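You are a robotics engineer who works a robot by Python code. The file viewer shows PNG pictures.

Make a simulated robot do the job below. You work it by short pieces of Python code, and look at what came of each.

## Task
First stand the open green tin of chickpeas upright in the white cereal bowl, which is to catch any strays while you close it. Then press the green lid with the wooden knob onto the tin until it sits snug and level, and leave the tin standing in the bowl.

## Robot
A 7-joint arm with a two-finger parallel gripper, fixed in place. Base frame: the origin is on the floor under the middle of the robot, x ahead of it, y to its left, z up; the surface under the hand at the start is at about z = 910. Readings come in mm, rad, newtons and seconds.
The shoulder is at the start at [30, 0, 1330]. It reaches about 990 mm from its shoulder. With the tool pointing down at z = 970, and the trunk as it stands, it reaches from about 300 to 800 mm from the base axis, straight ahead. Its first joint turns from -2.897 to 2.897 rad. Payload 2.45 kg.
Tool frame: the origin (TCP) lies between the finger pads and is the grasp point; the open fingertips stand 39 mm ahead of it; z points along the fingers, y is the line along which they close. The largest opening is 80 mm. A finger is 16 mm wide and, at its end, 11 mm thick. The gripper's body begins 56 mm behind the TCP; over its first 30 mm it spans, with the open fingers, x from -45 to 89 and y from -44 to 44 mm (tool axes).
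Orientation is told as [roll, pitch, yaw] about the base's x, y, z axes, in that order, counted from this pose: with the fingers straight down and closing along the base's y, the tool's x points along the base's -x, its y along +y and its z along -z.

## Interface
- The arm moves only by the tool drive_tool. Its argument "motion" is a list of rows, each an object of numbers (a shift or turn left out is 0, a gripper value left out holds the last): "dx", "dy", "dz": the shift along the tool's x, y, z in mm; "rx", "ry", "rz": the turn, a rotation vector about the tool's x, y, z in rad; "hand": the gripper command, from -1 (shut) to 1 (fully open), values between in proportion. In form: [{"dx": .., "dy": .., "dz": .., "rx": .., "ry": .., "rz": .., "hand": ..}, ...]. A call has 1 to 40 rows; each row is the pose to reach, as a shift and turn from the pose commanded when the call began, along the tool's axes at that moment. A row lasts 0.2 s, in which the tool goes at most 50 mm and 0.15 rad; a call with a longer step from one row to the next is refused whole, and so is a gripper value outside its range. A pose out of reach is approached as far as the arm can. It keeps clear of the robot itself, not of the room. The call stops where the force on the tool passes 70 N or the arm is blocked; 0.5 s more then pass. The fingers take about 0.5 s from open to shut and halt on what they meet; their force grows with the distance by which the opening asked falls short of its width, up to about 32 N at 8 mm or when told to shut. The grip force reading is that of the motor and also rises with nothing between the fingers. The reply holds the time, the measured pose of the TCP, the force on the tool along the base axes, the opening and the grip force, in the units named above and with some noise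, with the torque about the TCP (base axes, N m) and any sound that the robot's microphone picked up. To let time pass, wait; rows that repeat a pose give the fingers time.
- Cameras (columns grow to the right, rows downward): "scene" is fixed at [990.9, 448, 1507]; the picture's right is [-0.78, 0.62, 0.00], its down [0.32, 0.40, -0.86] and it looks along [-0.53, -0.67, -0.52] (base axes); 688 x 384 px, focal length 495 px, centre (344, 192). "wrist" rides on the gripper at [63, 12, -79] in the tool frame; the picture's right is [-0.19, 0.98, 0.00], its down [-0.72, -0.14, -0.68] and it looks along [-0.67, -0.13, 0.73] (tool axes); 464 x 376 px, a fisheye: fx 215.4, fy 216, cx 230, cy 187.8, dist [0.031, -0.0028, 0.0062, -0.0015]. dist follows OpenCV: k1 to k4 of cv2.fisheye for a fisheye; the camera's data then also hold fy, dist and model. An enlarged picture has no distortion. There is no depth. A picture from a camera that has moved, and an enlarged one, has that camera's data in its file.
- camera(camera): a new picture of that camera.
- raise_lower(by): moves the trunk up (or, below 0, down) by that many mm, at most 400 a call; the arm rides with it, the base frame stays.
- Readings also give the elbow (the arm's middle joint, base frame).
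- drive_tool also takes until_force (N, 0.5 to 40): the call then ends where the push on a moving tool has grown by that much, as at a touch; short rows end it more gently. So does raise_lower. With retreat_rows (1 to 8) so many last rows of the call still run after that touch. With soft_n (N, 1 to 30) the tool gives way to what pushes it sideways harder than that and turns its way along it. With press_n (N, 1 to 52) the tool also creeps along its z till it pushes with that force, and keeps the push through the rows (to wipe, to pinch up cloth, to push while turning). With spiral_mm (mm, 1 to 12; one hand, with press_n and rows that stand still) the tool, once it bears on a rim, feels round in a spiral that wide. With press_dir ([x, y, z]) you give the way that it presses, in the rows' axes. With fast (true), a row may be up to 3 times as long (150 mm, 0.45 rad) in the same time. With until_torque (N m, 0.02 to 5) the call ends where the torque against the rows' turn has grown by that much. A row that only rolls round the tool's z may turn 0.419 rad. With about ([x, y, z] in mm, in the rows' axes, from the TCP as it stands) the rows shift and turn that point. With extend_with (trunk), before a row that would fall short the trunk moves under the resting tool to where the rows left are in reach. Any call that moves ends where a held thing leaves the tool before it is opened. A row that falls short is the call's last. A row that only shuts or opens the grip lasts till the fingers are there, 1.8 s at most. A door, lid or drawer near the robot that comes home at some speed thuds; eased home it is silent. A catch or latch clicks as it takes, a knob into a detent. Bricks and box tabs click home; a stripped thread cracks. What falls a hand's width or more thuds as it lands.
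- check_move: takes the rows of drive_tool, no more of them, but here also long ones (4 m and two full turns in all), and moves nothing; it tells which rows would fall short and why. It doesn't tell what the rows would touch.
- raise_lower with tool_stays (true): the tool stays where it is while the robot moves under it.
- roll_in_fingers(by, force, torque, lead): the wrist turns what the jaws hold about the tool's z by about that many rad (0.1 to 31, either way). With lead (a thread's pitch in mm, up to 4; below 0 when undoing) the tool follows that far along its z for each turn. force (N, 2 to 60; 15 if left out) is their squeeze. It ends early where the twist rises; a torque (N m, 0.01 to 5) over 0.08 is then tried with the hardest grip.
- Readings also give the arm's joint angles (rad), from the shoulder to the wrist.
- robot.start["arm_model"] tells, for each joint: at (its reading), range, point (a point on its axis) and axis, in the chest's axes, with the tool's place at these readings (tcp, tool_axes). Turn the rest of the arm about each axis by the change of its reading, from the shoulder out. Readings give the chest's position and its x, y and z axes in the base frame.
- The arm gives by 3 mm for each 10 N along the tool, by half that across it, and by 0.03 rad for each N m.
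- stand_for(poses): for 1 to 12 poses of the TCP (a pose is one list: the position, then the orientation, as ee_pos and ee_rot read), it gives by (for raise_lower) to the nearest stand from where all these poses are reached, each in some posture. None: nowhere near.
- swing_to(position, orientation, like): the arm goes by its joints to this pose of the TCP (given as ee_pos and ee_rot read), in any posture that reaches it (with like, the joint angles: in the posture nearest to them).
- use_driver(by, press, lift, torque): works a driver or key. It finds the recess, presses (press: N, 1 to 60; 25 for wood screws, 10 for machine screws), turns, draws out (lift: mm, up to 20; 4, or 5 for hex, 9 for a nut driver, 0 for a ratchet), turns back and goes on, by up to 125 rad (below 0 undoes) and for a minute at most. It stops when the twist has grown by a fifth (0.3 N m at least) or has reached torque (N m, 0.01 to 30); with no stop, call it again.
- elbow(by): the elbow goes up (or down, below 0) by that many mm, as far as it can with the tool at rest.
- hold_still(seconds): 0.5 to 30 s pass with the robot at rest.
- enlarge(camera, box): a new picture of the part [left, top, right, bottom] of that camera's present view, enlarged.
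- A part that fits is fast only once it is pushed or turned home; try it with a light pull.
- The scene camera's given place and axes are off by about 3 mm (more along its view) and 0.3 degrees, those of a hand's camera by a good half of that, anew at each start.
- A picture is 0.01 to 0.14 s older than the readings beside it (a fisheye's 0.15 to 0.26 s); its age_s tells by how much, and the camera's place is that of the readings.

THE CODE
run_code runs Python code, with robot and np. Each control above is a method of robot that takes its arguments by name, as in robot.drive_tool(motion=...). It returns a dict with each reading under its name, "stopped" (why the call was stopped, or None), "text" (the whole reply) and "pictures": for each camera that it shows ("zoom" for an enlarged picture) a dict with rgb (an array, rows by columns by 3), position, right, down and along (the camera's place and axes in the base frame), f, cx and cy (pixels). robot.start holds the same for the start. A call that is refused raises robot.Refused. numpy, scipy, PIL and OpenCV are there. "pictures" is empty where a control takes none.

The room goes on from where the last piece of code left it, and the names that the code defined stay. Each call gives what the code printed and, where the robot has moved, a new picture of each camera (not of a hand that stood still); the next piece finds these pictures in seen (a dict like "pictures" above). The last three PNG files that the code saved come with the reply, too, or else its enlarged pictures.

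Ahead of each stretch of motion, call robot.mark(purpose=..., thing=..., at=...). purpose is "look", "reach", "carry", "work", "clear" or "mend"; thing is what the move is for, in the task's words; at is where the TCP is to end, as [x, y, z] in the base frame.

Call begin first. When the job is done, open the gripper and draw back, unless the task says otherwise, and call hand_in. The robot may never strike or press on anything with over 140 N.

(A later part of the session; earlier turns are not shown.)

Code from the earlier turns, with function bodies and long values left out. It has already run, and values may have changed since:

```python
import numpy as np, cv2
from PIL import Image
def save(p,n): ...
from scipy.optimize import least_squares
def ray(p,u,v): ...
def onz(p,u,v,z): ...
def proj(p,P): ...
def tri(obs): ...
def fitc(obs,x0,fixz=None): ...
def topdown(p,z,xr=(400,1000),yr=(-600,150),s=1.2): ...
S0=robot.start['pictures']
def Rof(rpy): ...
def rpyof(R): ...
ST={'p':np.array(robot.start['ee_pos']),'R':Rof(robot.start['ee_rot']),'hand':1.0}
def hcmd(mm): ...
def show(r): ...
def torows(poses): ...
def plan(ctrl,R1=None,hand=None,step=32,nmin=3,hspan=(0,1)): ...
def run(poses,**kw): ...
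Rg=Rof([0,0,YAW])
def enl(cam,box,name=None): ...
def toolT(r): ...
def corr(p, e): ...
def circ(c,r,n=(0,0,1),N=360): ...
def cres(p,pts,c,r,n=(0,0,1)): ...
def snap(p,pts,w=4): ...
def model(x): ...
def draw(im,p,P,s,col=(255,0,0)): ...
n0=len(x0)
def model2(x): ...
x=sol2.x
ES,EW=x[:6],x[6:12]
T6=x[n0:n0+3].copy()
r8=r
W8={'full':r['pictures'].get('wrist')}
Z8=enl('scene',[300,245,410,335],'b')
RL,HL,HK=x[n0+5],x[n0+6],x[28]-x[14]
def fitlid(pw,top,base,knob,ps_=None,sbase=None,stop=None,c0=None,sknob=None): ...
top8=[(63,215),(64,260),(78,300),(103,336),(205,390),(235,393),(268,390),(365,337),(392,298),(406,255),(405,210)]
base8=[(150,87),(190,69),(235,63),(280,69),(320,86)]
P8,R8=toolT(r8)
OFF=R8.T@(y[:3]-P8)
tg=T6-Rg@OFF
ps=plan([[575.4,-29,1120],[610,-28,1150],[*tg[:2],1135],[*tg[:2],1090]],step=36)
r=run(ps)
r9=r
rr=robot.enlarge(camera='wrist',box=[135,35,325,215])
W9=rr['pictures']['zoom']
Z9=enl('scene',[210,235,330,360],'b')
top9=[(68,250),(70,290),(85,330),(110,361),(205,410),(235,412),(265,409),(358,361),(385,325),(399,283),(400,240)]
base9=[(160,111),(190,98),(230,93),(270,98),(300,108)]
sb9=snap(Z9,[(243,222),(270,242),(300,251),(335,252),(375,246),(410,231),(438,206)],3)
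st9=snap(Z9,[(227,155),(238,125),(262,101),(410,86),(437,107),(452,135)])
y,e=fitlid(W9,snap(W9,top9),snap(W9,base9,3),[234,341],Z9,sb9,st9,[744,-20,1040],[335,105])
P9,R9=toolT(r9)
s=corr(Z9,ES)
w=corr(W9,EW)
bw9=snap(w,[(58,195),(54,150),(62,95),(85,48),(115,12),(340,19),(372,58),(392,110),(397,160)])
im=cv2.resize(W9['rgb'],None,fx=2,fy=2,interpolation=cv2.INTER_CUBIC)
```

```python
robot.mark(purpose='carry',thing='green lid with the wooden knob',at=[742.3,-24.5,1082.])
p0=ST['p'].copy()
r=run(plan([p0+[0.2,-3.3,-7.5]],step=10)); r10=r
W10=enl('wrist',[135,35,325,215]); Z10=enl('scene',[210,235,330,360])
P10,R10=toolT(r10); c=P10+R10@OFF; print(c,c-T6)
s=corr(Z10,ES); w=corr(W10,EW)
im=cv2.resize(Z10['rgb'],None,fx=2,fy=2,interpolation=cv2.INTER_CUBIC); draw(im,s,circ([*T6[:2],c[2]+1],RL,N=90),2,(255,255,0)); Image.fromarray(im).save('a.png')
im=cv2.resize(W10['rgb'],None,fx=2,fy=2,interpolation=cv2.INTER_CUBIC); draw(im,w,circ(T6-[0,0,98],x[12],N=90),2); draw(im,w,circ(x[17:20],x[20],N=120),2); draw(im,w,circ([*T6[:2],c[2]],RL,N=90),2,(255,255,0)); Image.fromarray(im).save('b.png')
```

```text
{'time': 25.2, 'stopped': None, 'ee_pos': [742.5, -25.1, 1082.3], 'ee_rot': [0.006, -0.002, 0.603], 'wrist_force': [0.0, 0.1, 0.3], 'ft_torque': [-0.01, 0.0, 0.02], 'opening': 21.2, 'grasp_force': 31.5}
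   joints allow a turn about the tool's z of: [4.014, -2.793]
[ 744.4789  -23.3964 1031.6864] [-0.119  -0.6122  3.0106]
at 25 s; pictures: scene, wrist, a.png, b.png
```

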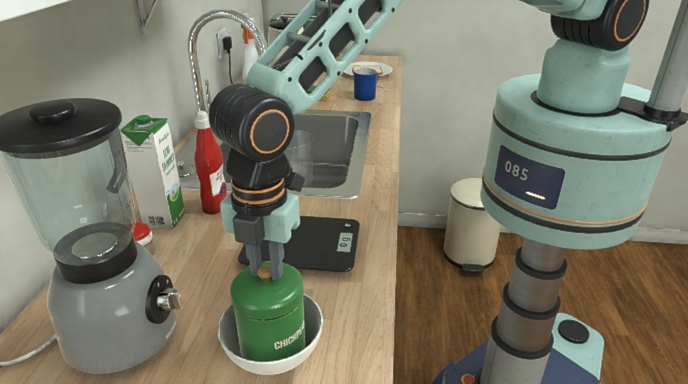

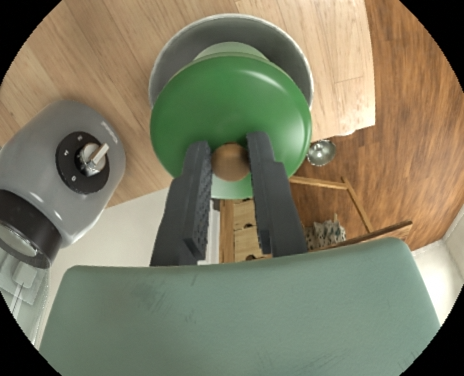

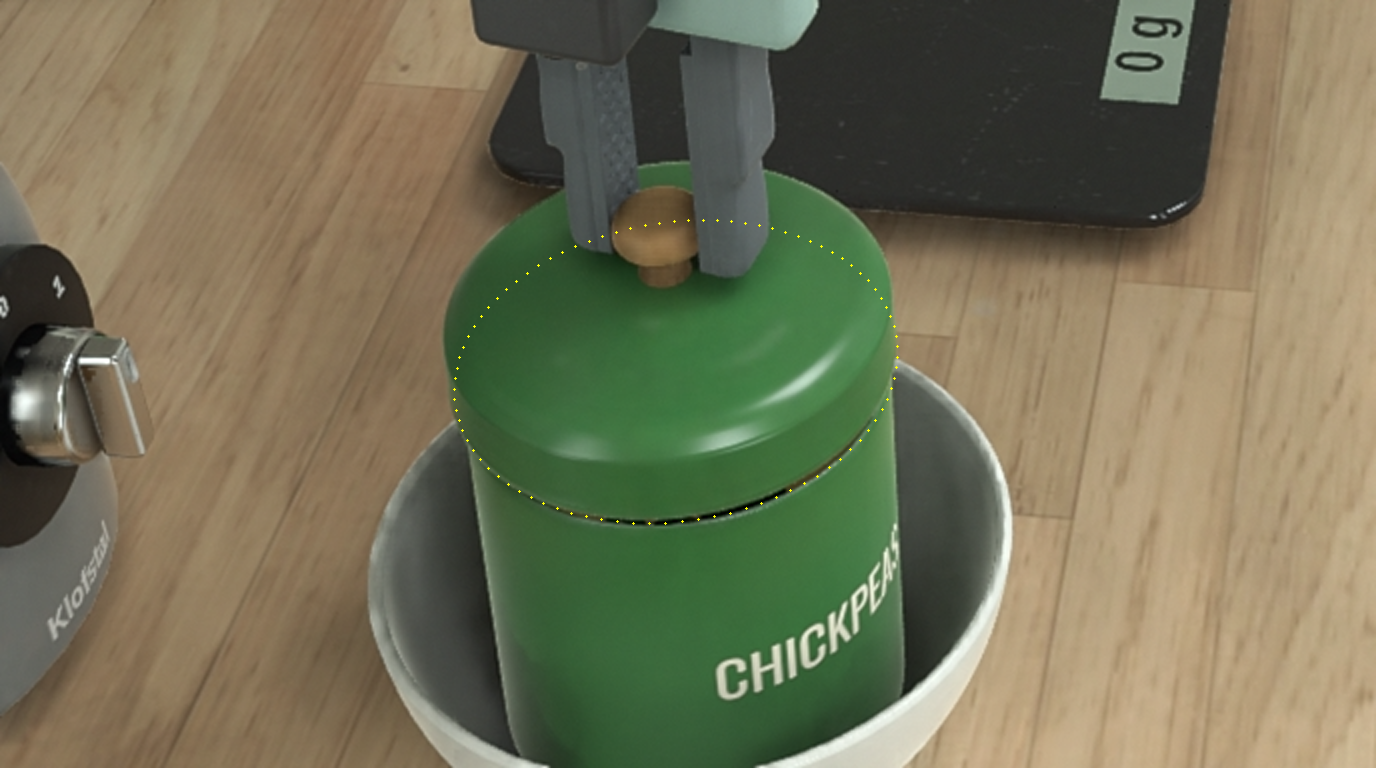

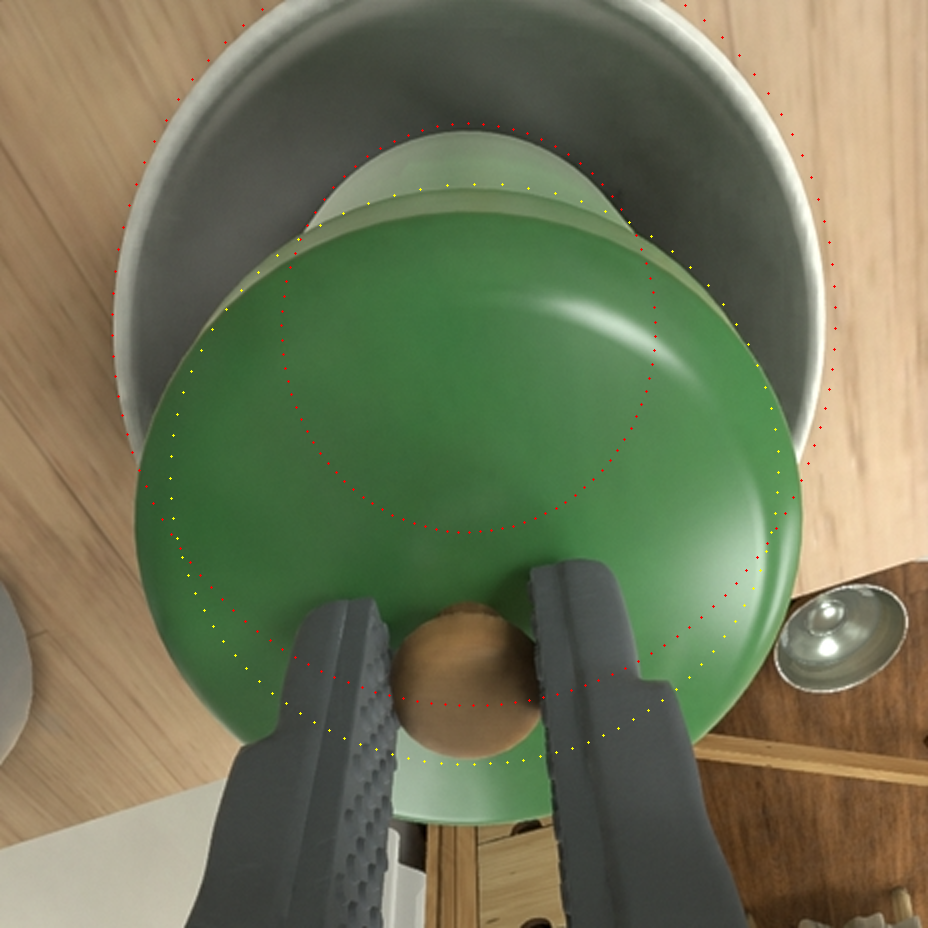

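```python
robot.mark(purpose='work',thing='green lid with the wooden knob',at=[742.4,-24.8,1066.])
p0=ST['p'].copy()
ps=[(p0+[-0.1,0.3,-1.5*k],Rg,None) for k in range(1,17)]
r=run(ps,until_force=10); r11=r
Z11=enl('scene',[210,235,330,360],'a')
```

```text
{'time': 28.9, 'stopped': "stopped in row 16: the force on the tool changed by as much as was asked; the commanded pose now lies on the row's line, as far along as the tool got", 'ee_pos': [742.9, -25.7, 1066.3], 'ee_rot': [0.006, -0.005, 0.606], 'wrist_force': [0.6, 2.3, 0.5], 'ft_torque': [0.09, -0.01, 0.02], 'opening': 21.2, 'grasp_force': 32.1}
   joints allow a turn about the tool's z of: [4.014, -2.793]
   heard: snap
   stopped in row 16: the force on the tool changed by as much as was asked; the commanded pose now lies on the row's line, as far along as the tool got
at 29 s; pictures: scene, wrist, a.png
```

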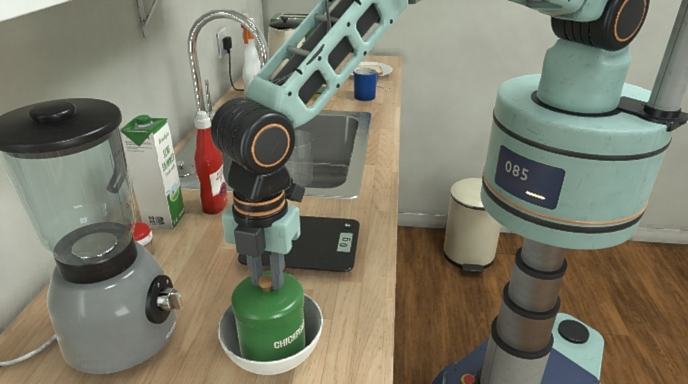

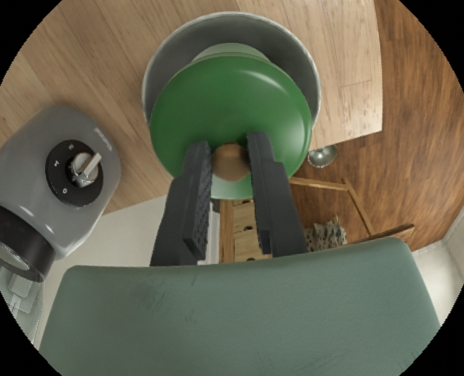

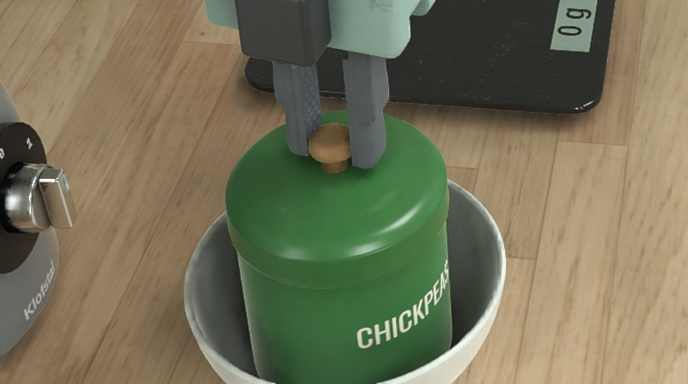

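```python
robot.mark(purpose='work',thing='green lid with the wooden knob',at=[742.6,-25.2,1065.])
r=run([(ST['p'].copy(),ST['R'],None)]*5,press_n=25); r12=r
Z12=enl('scene',[210,235,330,360],'a')
```

```text
{'time': 30.2, 'stopped': None, 'ee_pos': [742.9, -25.4, 1066.0], 'ee_rot': [0.003, -0.009, 0.602], 'wrist_force': [-5.7, 3.4, 24.2], 'ft_torque': [0.23, 0.09, 0.06], 'opening': 21.2, 'grasp_force': 32.0}
   mean force: [-2.59, 2.89, 17.35]
   joints allow a turn about the tool's z of: [4.014, -2.793]
at 30 s; pictures: scene, wrist, a.png
```

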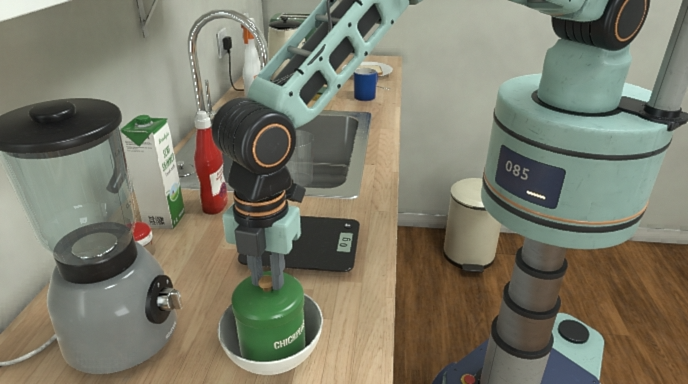

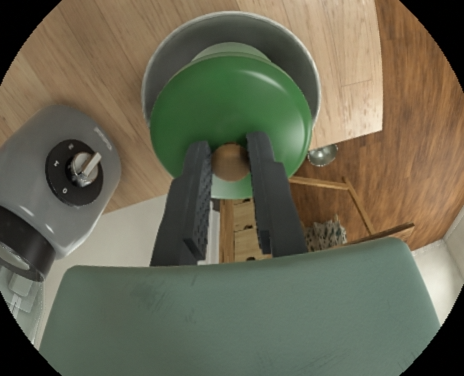

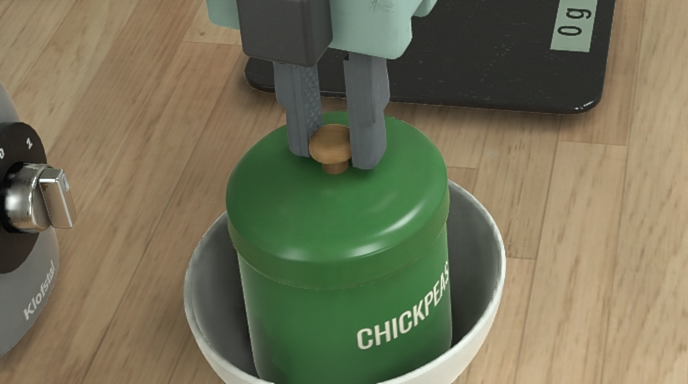

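```python
robot.mark(purpose='work',thing='green lid with the wooden knob',at=[742.9,-25.4,1069.])
p0=ST['p'].copy()
r=run([(p0+[0,0,d],ST['R'],None) for d in (4,8,11,11,11)]); r13=r
Z13=enl('scene',[210,235,330,360],'a')
def shift(a,b,box):
    l,t,rr,bb=box; A=cv2.cvtColor(a['rgb'],cv2.COLOR_RGB2GRAY).astype(np.float32); B=cv2.cvtColor(b['rgb'],cv2.COLOR_RGB2GRAY).astype(np.float32)
    m=cv2.matchTemplate(B[t-15:bb+15,l-15:rr+15],A[t:bb,l:rr],cv2.TM_CCOEFF_NORMED); return np.array(cv2.minMaxLoc(m)[3])-15
print('label',shift(Z12,Z13,(355,290,440,355)),'knob',shift(Z12,Z13,(305,122,355,178)),'bowl',shift(Z12,Z13,(180,250,225,340)))
```

```text
{'time': 31.2, 'stopped': None, 'ee_pos': [742.9, -25.4, 1066.1], 'ee_rot': [0.002, -0.007, 0.606], 'wrist_force': [-0.5, 1.9, 5.1], 'ft_torque': [0.14, -0.03, 0.02], 'opening': 21.2, 'grasp_force': 31.9}
   mean force: [-0.37, 2.23, 5.59]
   joints allow a turn about the tool's z of: [4.014, -2.793]
label [0 0] knob [0 0] bowl [0 0]
at 31 s; pictures: scene, wrist, a.png
```

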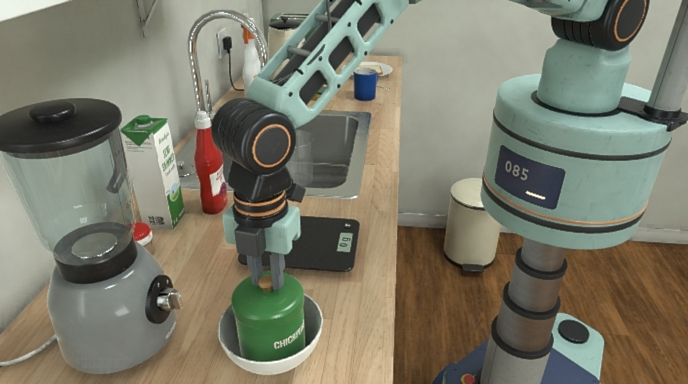

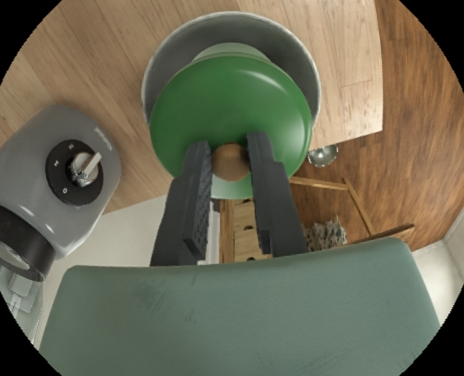

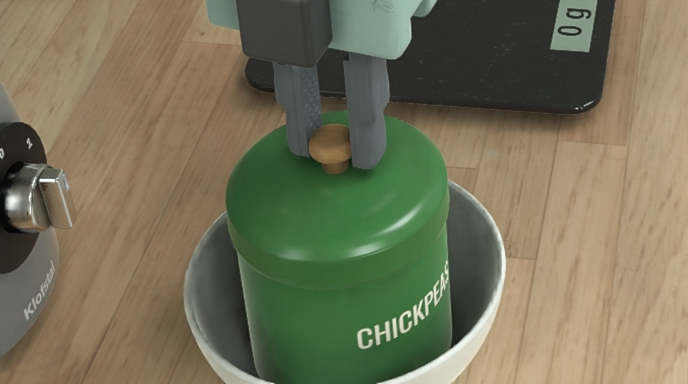

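```python
p0=ST['p'].copy()
r=run([(p0+[0,0,d],ST['R'],None) for d in (4,8,8,8)]); r14=r
Z14=enl('scene',[210,235,330,360],'a')
print('label',shift(Z12,Z14,(355,290,440,355)),'knob',shift(Z12,Z14,(305,122,355,178)),'bowl',shift(Z12,Z14,(180,250,225,340)))
```

```text
{'time': 32.1, 'stopped': None, 'ee_pos': [742.7, -26.2, 1072.0], 'ee_rot': [0.002, -0.001, 0.602], 'wrist_force': [0.6, 0.1, -1.5], 'ft_torque': [0.05, 0.03, -0.01], 'opening': 21.2, 'grasp_force': 31.9}
   mean force: [0.32, 0.4, -0.01]
   joints allow a turn about the tool's z of: [4.014, -2.793]
   heard: pop
label [0 0] knob [ -1 -11] bowl [0 0]
at 32 s; pictures: scene, wrist, a.png
```

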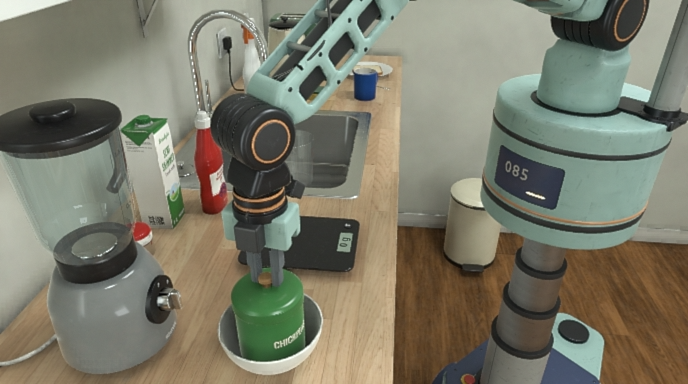

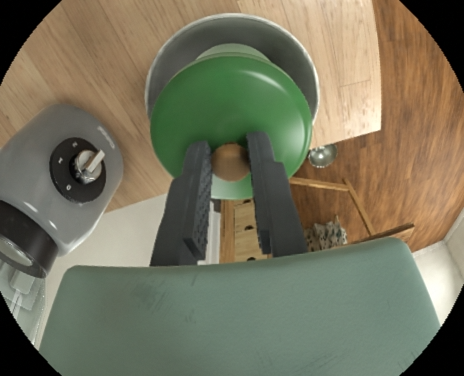

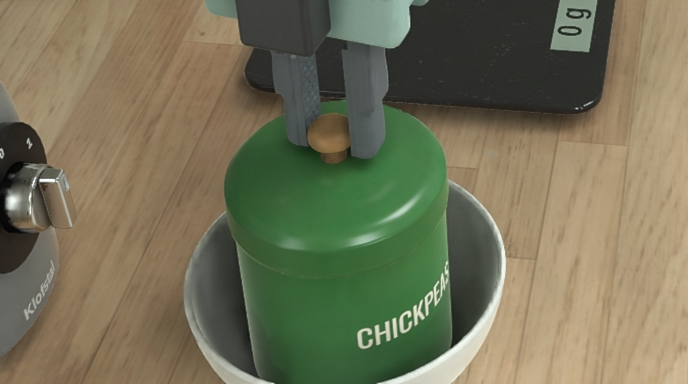

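```python
robot.mark(purpose='mend',thing='green lid with the wooden knob',at=[742.8,-25.2,1088.])
ST['p']=np.array(r14['ee_pos']); p0=ST['p'].copy()
r=run(plan([p0+[0.1,0.7,16]],step=12)); r15=r
W15=enl('wrist',[135,35,325,215]); Z15=enl('scene',[210,235,330,360])
P,R=toolT(r); c=P+R@OFF; print(c,c-T6)
print('label',shift(Z9,Z15,(355,290,440,355)),'lid in hand',shift(W10,W15,(170,150,350,250)))
s=corr(Z15,ES)
im=cv2.resize(Z15['rgb'],None,fx=2,fy=2,interpolation=cv2.INTER_CUBIC); draw(im,s,circ(T6,x[12],N=90),2); draw(im,s,circ([*T6[:2],c[2]+1.5],RL,N=90),2,(255,255,0)); Image.fromarray(im).save('a.png')
```

```text
{'time': 33.1, 'stopped': None, 'ee_pos': [743.3, -25.9, 1088.5], 'ee_rot': [0.0, -0.002, 0.602], 'wrist_force': [-0.2, 0.9, -1.2], 'ft_torque': [-0.02, 0.01, 0.03], 'opening': 21.2, 'grasp_force': 31.8}
   joints allow a turn about the tool's z of: [4.014, -2.793]
[ 745.4526  -24.4487 1037.8856] [ 0.8547 -1.6645  9.2098]
label [ 0 -1] lid in hand [1 1]
at 33 s; pictures: scene, wrist, a.png
```

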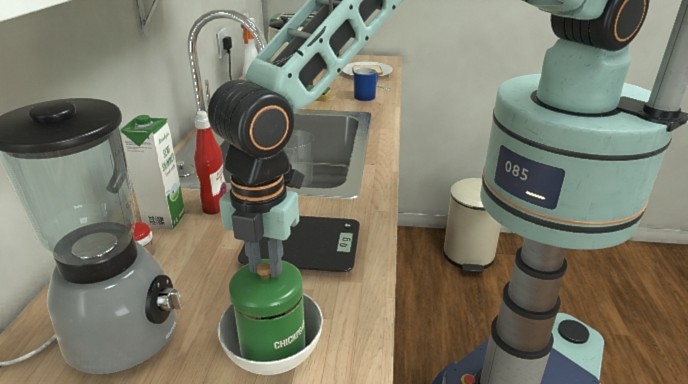

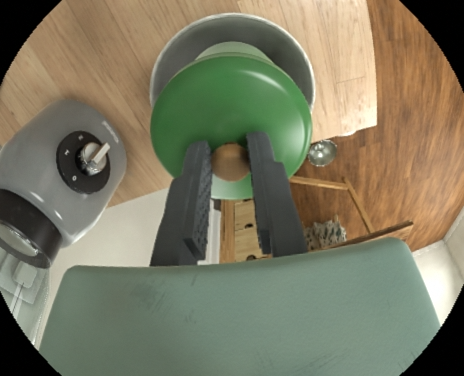

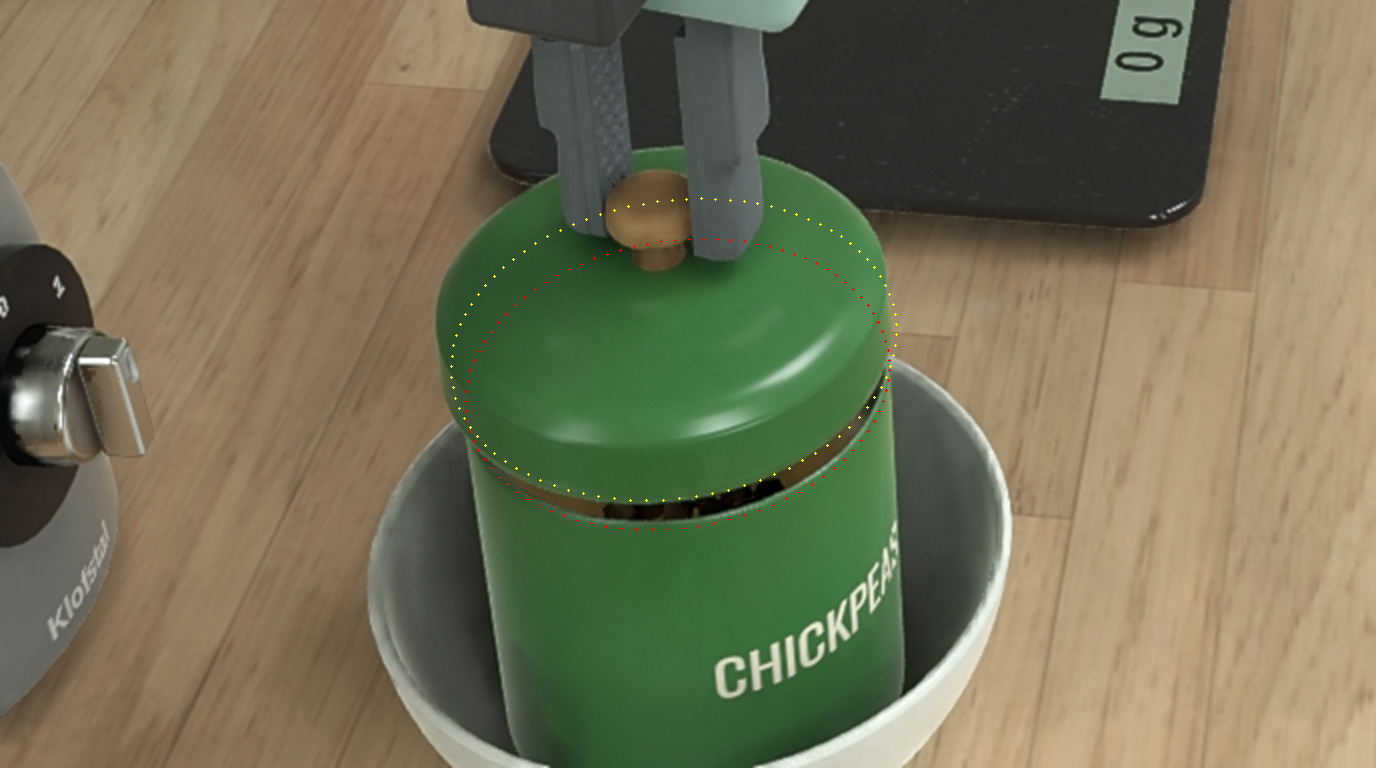

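```python
robot.mark(purpose='work',thing='green lid with the wooden knob',at=[742.4,-25.2,1066.])
ST['p']=np.array(r15['ee_pos']); p0=ST['p'].copy()
zs=[-3,-6,-8.5,-10.5,-12.5,-15,-17.5,-20]+[-20-1.5*k for k in range(1,14)]
r=run([(p0+[-0.9,0.8,z],ST['R'],None) for z in zs],until_force=30); r16=r
Z16=enl('scene',[210,235,330,360],'a')
print('label',shift(Z12,Z16,(355,290,440,355)),'knob',shift(Z12,Z16,(305,122,355,178)),'bowl',shift(Z12,Z16,(180,250,225,340)))
```

```text
{'time': 38.0, 'stopped': "stopped in row 21: the force on the tool changed by as much as was asked; the commanded pose now lies on the row's line, as far along as the tool got", 'ee_pos': [742.3, -25.1, 1066.3], 'ee_rot': [-0.001, -0.01, 0.602], 'wrist_force': [-1.0, -0.1, 4.1], 'ft_torque': [0.06, 0.0, 0.02], 'opening': 21.2, 'grasp_force': 32.1}
   joints allow a turn about the tool's z of: [4.014, -2.793]
   heard: snap
   stopped in row 21: the force on the tool changed by as much as was asked; the commanded pose now lies on the row's line, as far along as the tool got
label [0 0] knob [1 0] bowl [0 0]
at 38 s; pictures: scene, wrist, a.png
```

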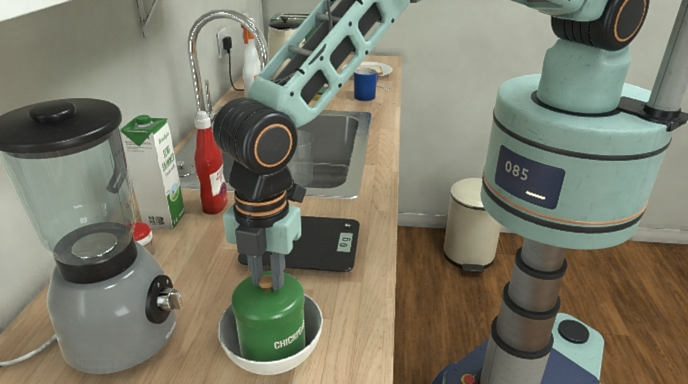

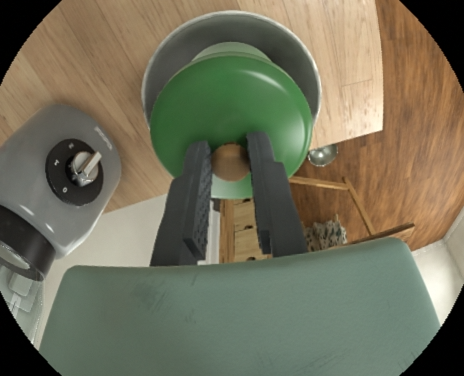

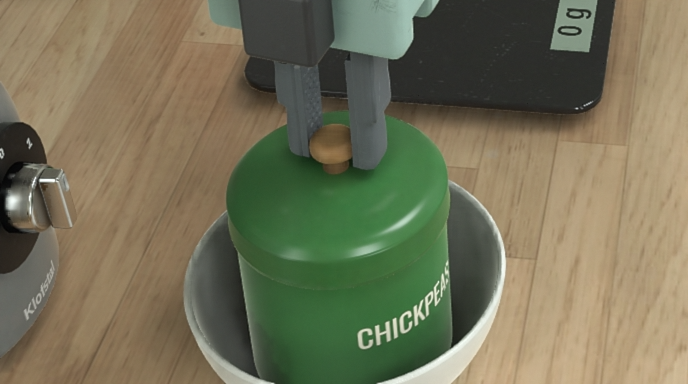

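```python
robot.mark(purpose='work',thing='green lid with the wooden knob',at=[742.3,-25.1,1066.5])
def rise(d):
    p0=ST['p'].copy(); r=run([(p0+[0,0,d],ST['R'],None)]*4); return r,r['mean force'][2]
r,f=rise(1.5)
if 'pop' not in r['text'] and f>-1.2:
    r,f=rise(float(np.clip((f+1.5)/3.3,0.2,1.0)))
print(f)
```

```text
{'time': 38.9, 'stopped': None, 'ee_pos': [742.1, -24.9, 1066.3], 'ee_rot': [-0.002, -0.004, 0.604], 'wrist_force': [1.4, 0.3, 1.5], 'ft_torque': [-0.02, -0.14, -0.01], 'opening': 21.2, 'grasp_force': 31.8}
   mean force: [1.29, 1.06, 1.22]
   joints allow a turn about the tool's z of: [4.014, -2.793]
{'time': 39.8, 'stopped': None, 'ee_pos': [742.3, -25.6, 1064.9], 'ee_rot': [-0.005, -0.004, 0.606], 'wrist_force': [1.4, 0.8, 0.7], 'ft_torque': [0.01, -0.15, 0.0], 'opening': 21.2, 'grasp_force': 32.3}
   mean force: [1.41, 0.38, -0.83]
   joints allow a turn about the tool's z of: [4.014, -2.793]
-0.83
at 40 s; pictures: scene, wrist
```

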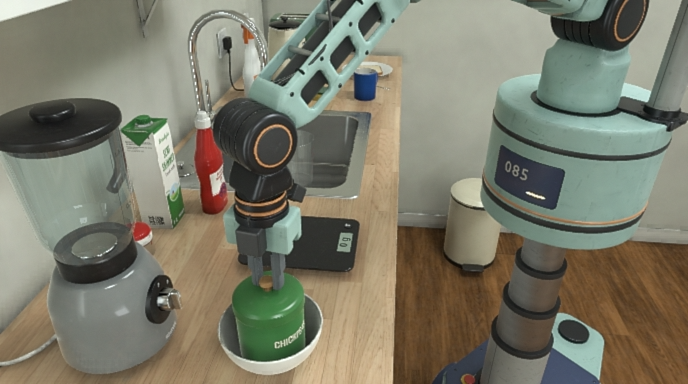

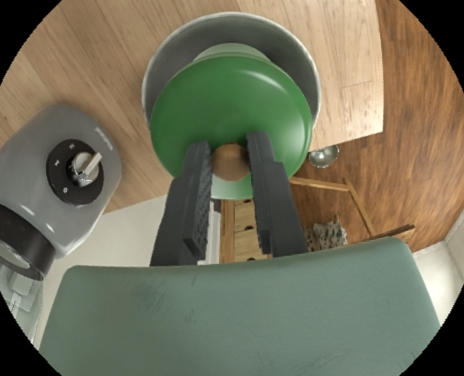

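```python
r,f=rise(0.4)
Z17=enl('scene',[210,235,330,360],'a')
print('label',shift(Z16,Z17,(355,290,440,355)),'knob',shift(Z16,Z17,(305,122,355,178)),'bowl',shift(Z16,Z17,(180,250,225,340)))
```

```text
{'time': 40.7, 'stopped': None, 'ee_pos': [741.7, -25.6, 1067.4], 'ee_rot': [-0.001, -0.002, 0.606], 'wrist_force': [0.2, 0.2, -1.3], 'ft_torque': [0.02, -0.02, 0.04], 'opening': 21.2, 'grasp_force': 31.9}
   mean force: [1.18, 0.36, -0.02]
   joints allow a turn about the tool's z of: [4.014, -2.793]
   heard: pop
label [0 0] knob [ 0 -3] bowl [0 0]
at 41 s; pictures: scene, wrist, a.png
```

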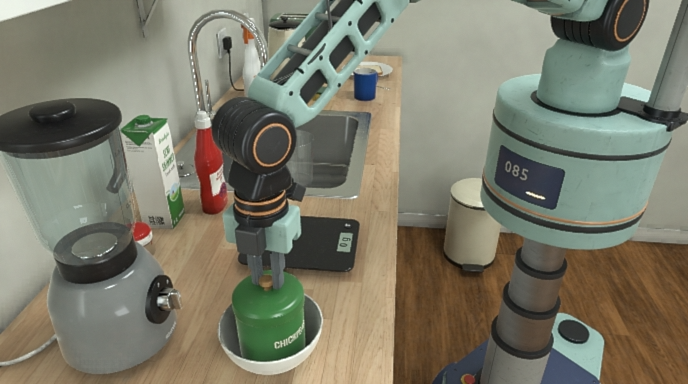

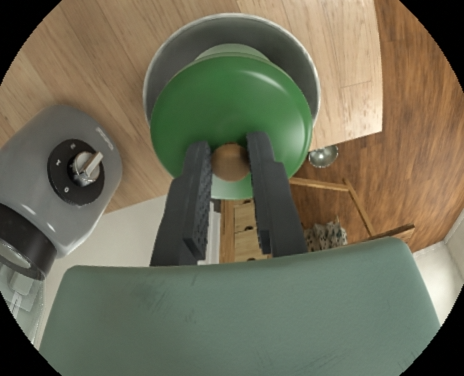

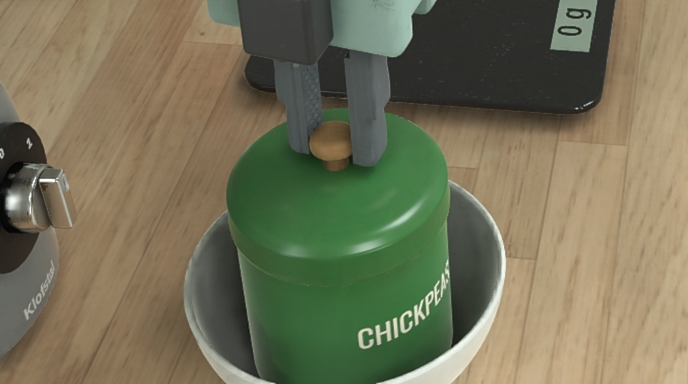

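```python
robot.mark(purpose='mend',thing='green lid with the wooden knob',at=[742.5,-25.2,1087.])
ST['p']=np.array([742.0,-25.4,1067.6]); p0=ST['p'].copy()
r=run(plan([p0+[0.2,0.1,20]],step=14))
P=np.array(r['ee_pos']); ok=np.linalg.norm(P[:2]-[742.5,-25.2])<1.6 and not r['stopped']
if ok:
    robot.mark(purpose='work',thing='green lid with the wooden knob',at=[742.5,-25.2,1066.])
    p0=ST['p'].copy(); d=np.clip(np.array([742.5,-25.2])-P[:2],-1,1)*0.7
    zs=[-3,-6,-8.5,-11,-14,-17,-20]+[-20-2.0*k for k in range(1,16)]
    r=run([(p0+[*d,z],ST['R'],None) for z in zs],until_force=40); r18=r
Z18=enl('scene',[210,235,330,360],'a')
print('label',shift(Z16,Z18,(355,290,440,355)),'knob',shift(Z16,Z18,(305,122,355,178)),'bowl',shift(Z16,Z18,(180,250,225,340)))
```

```text
{'time': 41.7, 'stopped': None, 'ee_pos': [743.2, -25.3, 1087.4], 'ee_rot': [-0.002, -0.002, 0.606], 'wrist_force': [-0.6, -1.0, -0.9], 'ft_torque': [-0.01, 0.0, 0.01], 'opening': 21.2, 'grasp_force': 32.1}
   joints allow a turn about the tool's z of: [4.014, -2.793]
{'time': 46.3, 'stopped': "stopped in row 20: the force on the tool changed by as much as was asked; the commanded pose now lies on the row's line, as far along as the tool got", 'ee_pos': [743.8, -24.7, 1065.5], 'ee_rot': [-0.004, -0.014, 0.606], 'wrist_force': [-4.0, 0.9, 7.1], 'ft_torque': [0.06, 0.09, 0.04], 'opening': 21.2, 'grasp_force': 31.7}
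   joints allow a turn about the tool's z of: [4.014, -2.793]
   heard: snap
   stopped in row 20: the force on the tool changed by as much as was asked; the commanded pose now lies on the row's line, as far along as the tool got
label [-1  0] knob [-4  1] bowl [0 1]
at 46 s; pictures: scene, wrist, a.png
```

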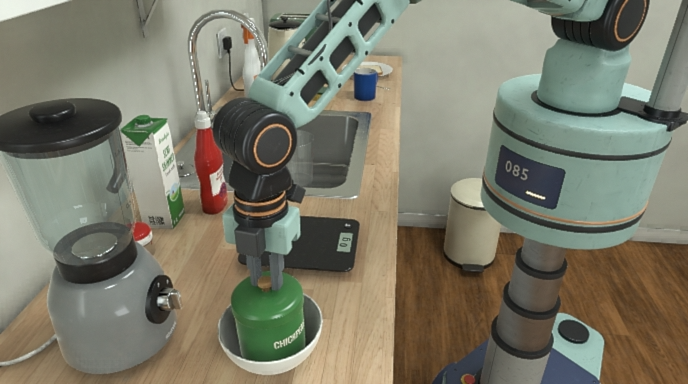

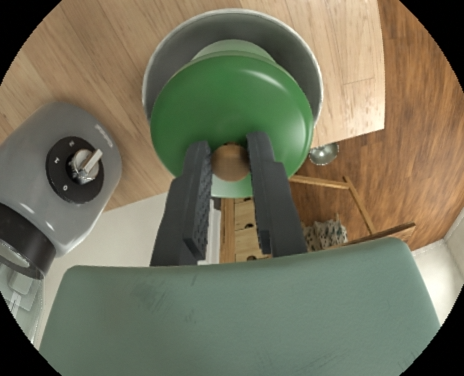

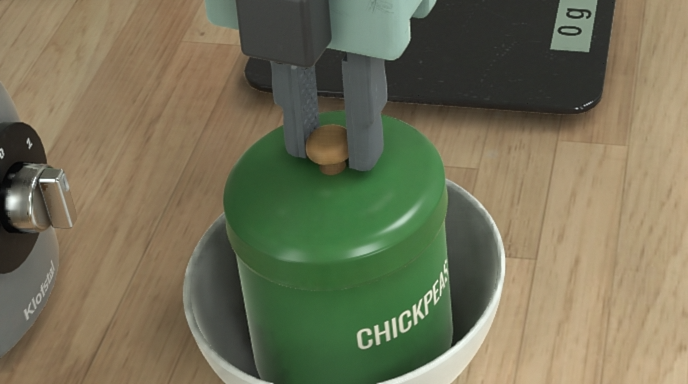

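```python
robot.mark(purpose='clear',thing='green lid with the wooden knob',at=[700.,-35.,1190.])
p0=ST['p'].copy()
r=run([(p0+[0,0,1.2],ST['R'],hcmd(33))])
if not r['stopped'] and r['opening']>28 and 'pop' not in r['text']:
    r=run(plan([[p0[0],p0[1],1150],[700,-35,1190]],Rg,hand=1.0,step=34,hspan=(0.4,1)))
rf=r
ZF=enl('scene',[205,255,335,380],'a'); WF=enl('wrist',[165,20,305,150],'b')
```

```text
{'time': 47.1, 'stopped': None, 'ee_pos': [744.9, -24.6, 1065.3], 'ee_rot': [-0.003, -0.014, 0.606], 'wrist_force': [0.1, -0.2, 2.4], 'ft_torque': [0.01, 0.03, -0.01], 'opening': 33.3, 'grasp_force': 0.1}
   joints allow a turn about the tool's z of: [4.014, -2.793]
{'time': 48.8, 'stopped': None, 'ee_pos': [702.0, -33.1, 1189.3], 'ee_rot': [-0.005, 0.0, 0.594], 'wrist_force': [0.0, 0.5, 1.0], 'ft_torque': [0.03, 0.02, -0.02], 'opening': 80.0, 'grasp_force': 0.0}
   joints allow a turn about the tool's z of: [4.189, -2.793]
at 49 s; pictures: scene, wrist, a.png, b.png
```

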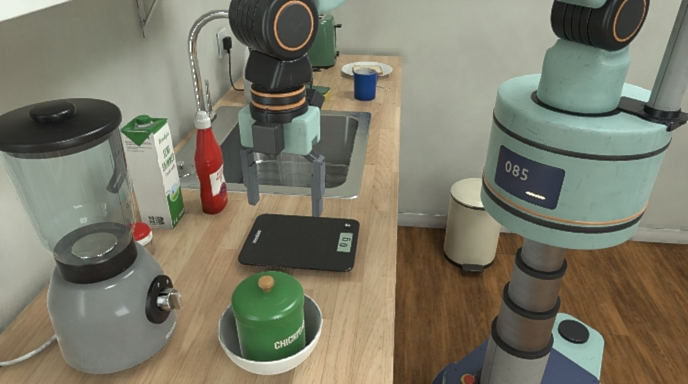

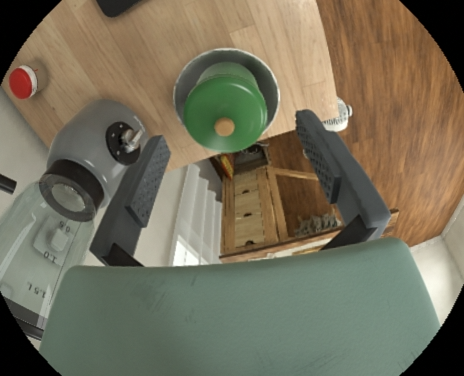

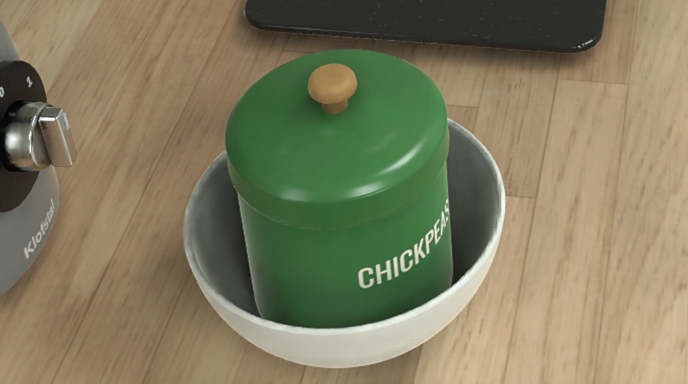

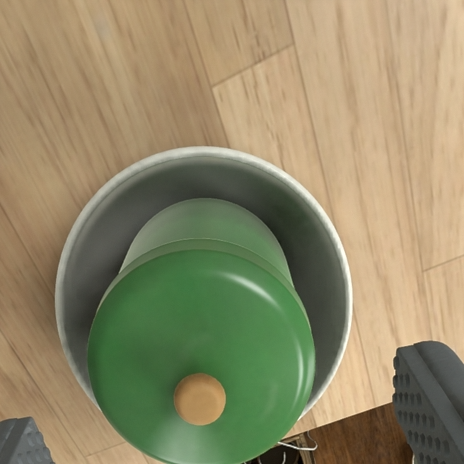

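```python
k,e=tri([(corr(ZF,ES),332.5,84),(corr(WF,EW),199.5,399)]); print('knob',k,e)
bf=fitc([(corr(WF,EW),snap(WF,[(55,300),(68,235),(110,179),(190,146),(270,163),(330,220),(353,305),(338,370),(70,360)]))],[744,-22,74],fixz=977)[0]; print('bowl',bf)
print('tilt deg',np.degrees(np.arctan(np.linalg.norm(k[:2]-bf[:2])/(k[2]-930))),'overlap',T6[2]-(k[2]-HK))
im=cv2.resize(ZF['rgb'],None,fx=2,fy=2,interpolation=cv2.INTER_CUBIC); draw(im,corr(ZF,ES),circ(k-[0,0,HK],RL,N=90),2,(255,255,0)); Image.fromarray(im).save('a.png')
Image.fromarray(np.vstack([S0['scene']['rgb'],seen['scene']['rgb']])).save('b.png')
```

```text
knob [ 745.7095  -22.5149 1054.334 ] [np.float64(0.3374988748036195), np.float64(0.3374988748035404)]
bowl [743.5 -22.5  74. ]
tilt deg 1.0180935899979278 overlap 12.774899918237224
at 49 s; pictures: a.png, b.png
```

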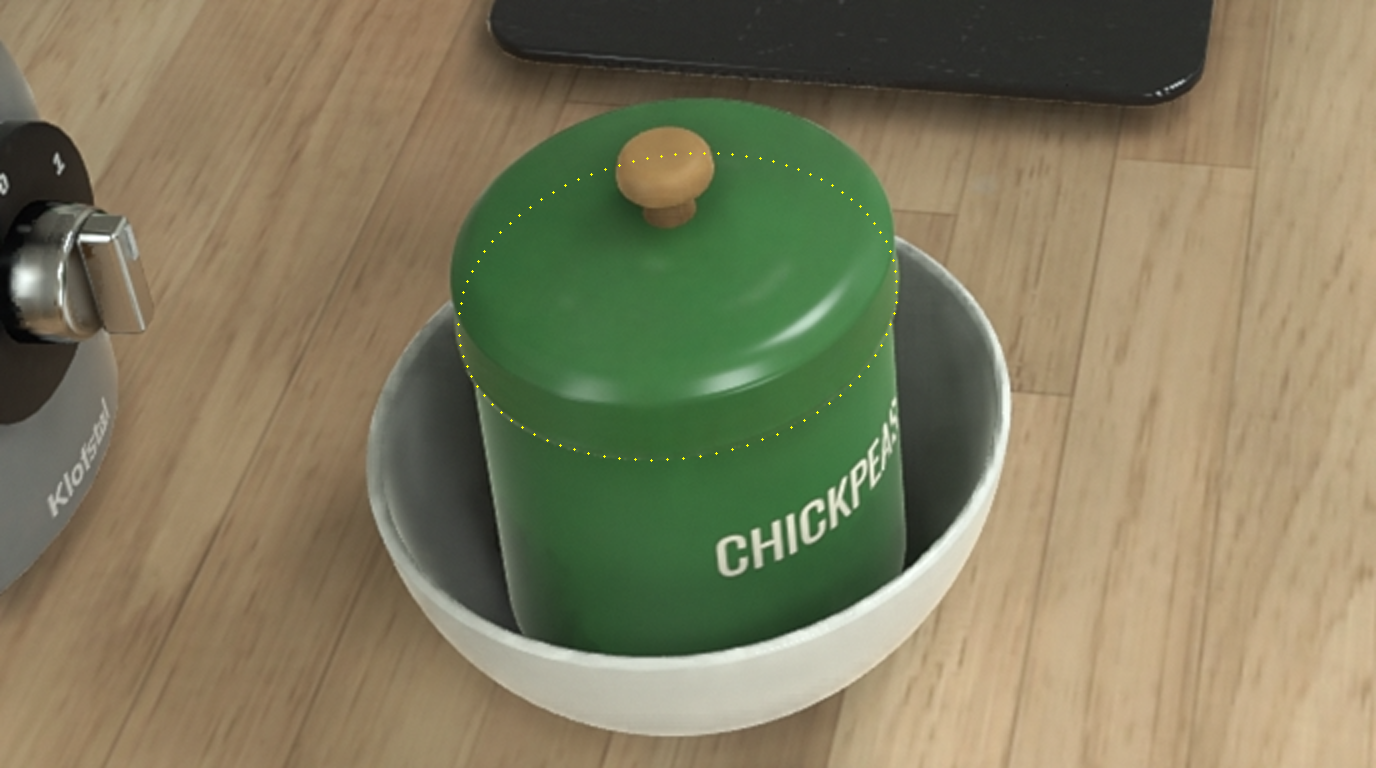

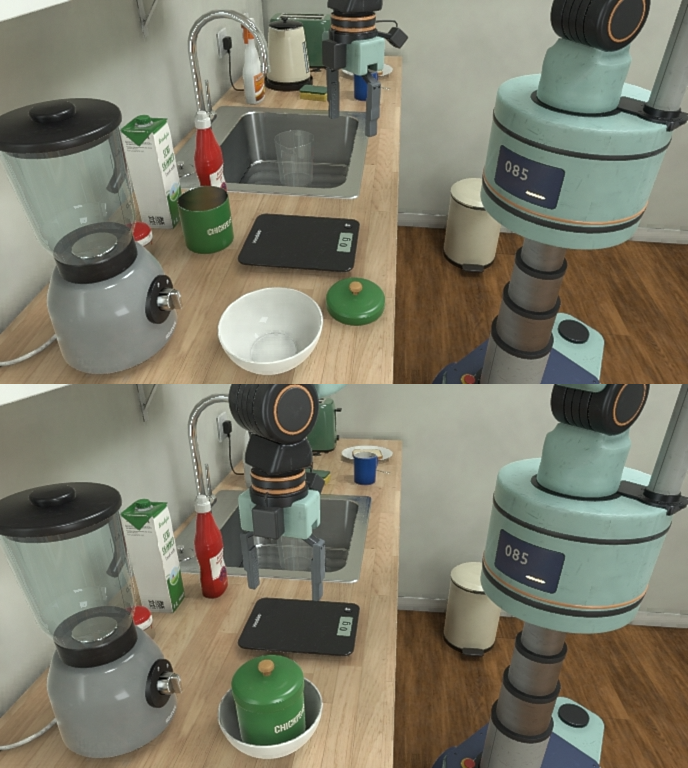

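Request:
hand_in()

```text
Handed in.
```

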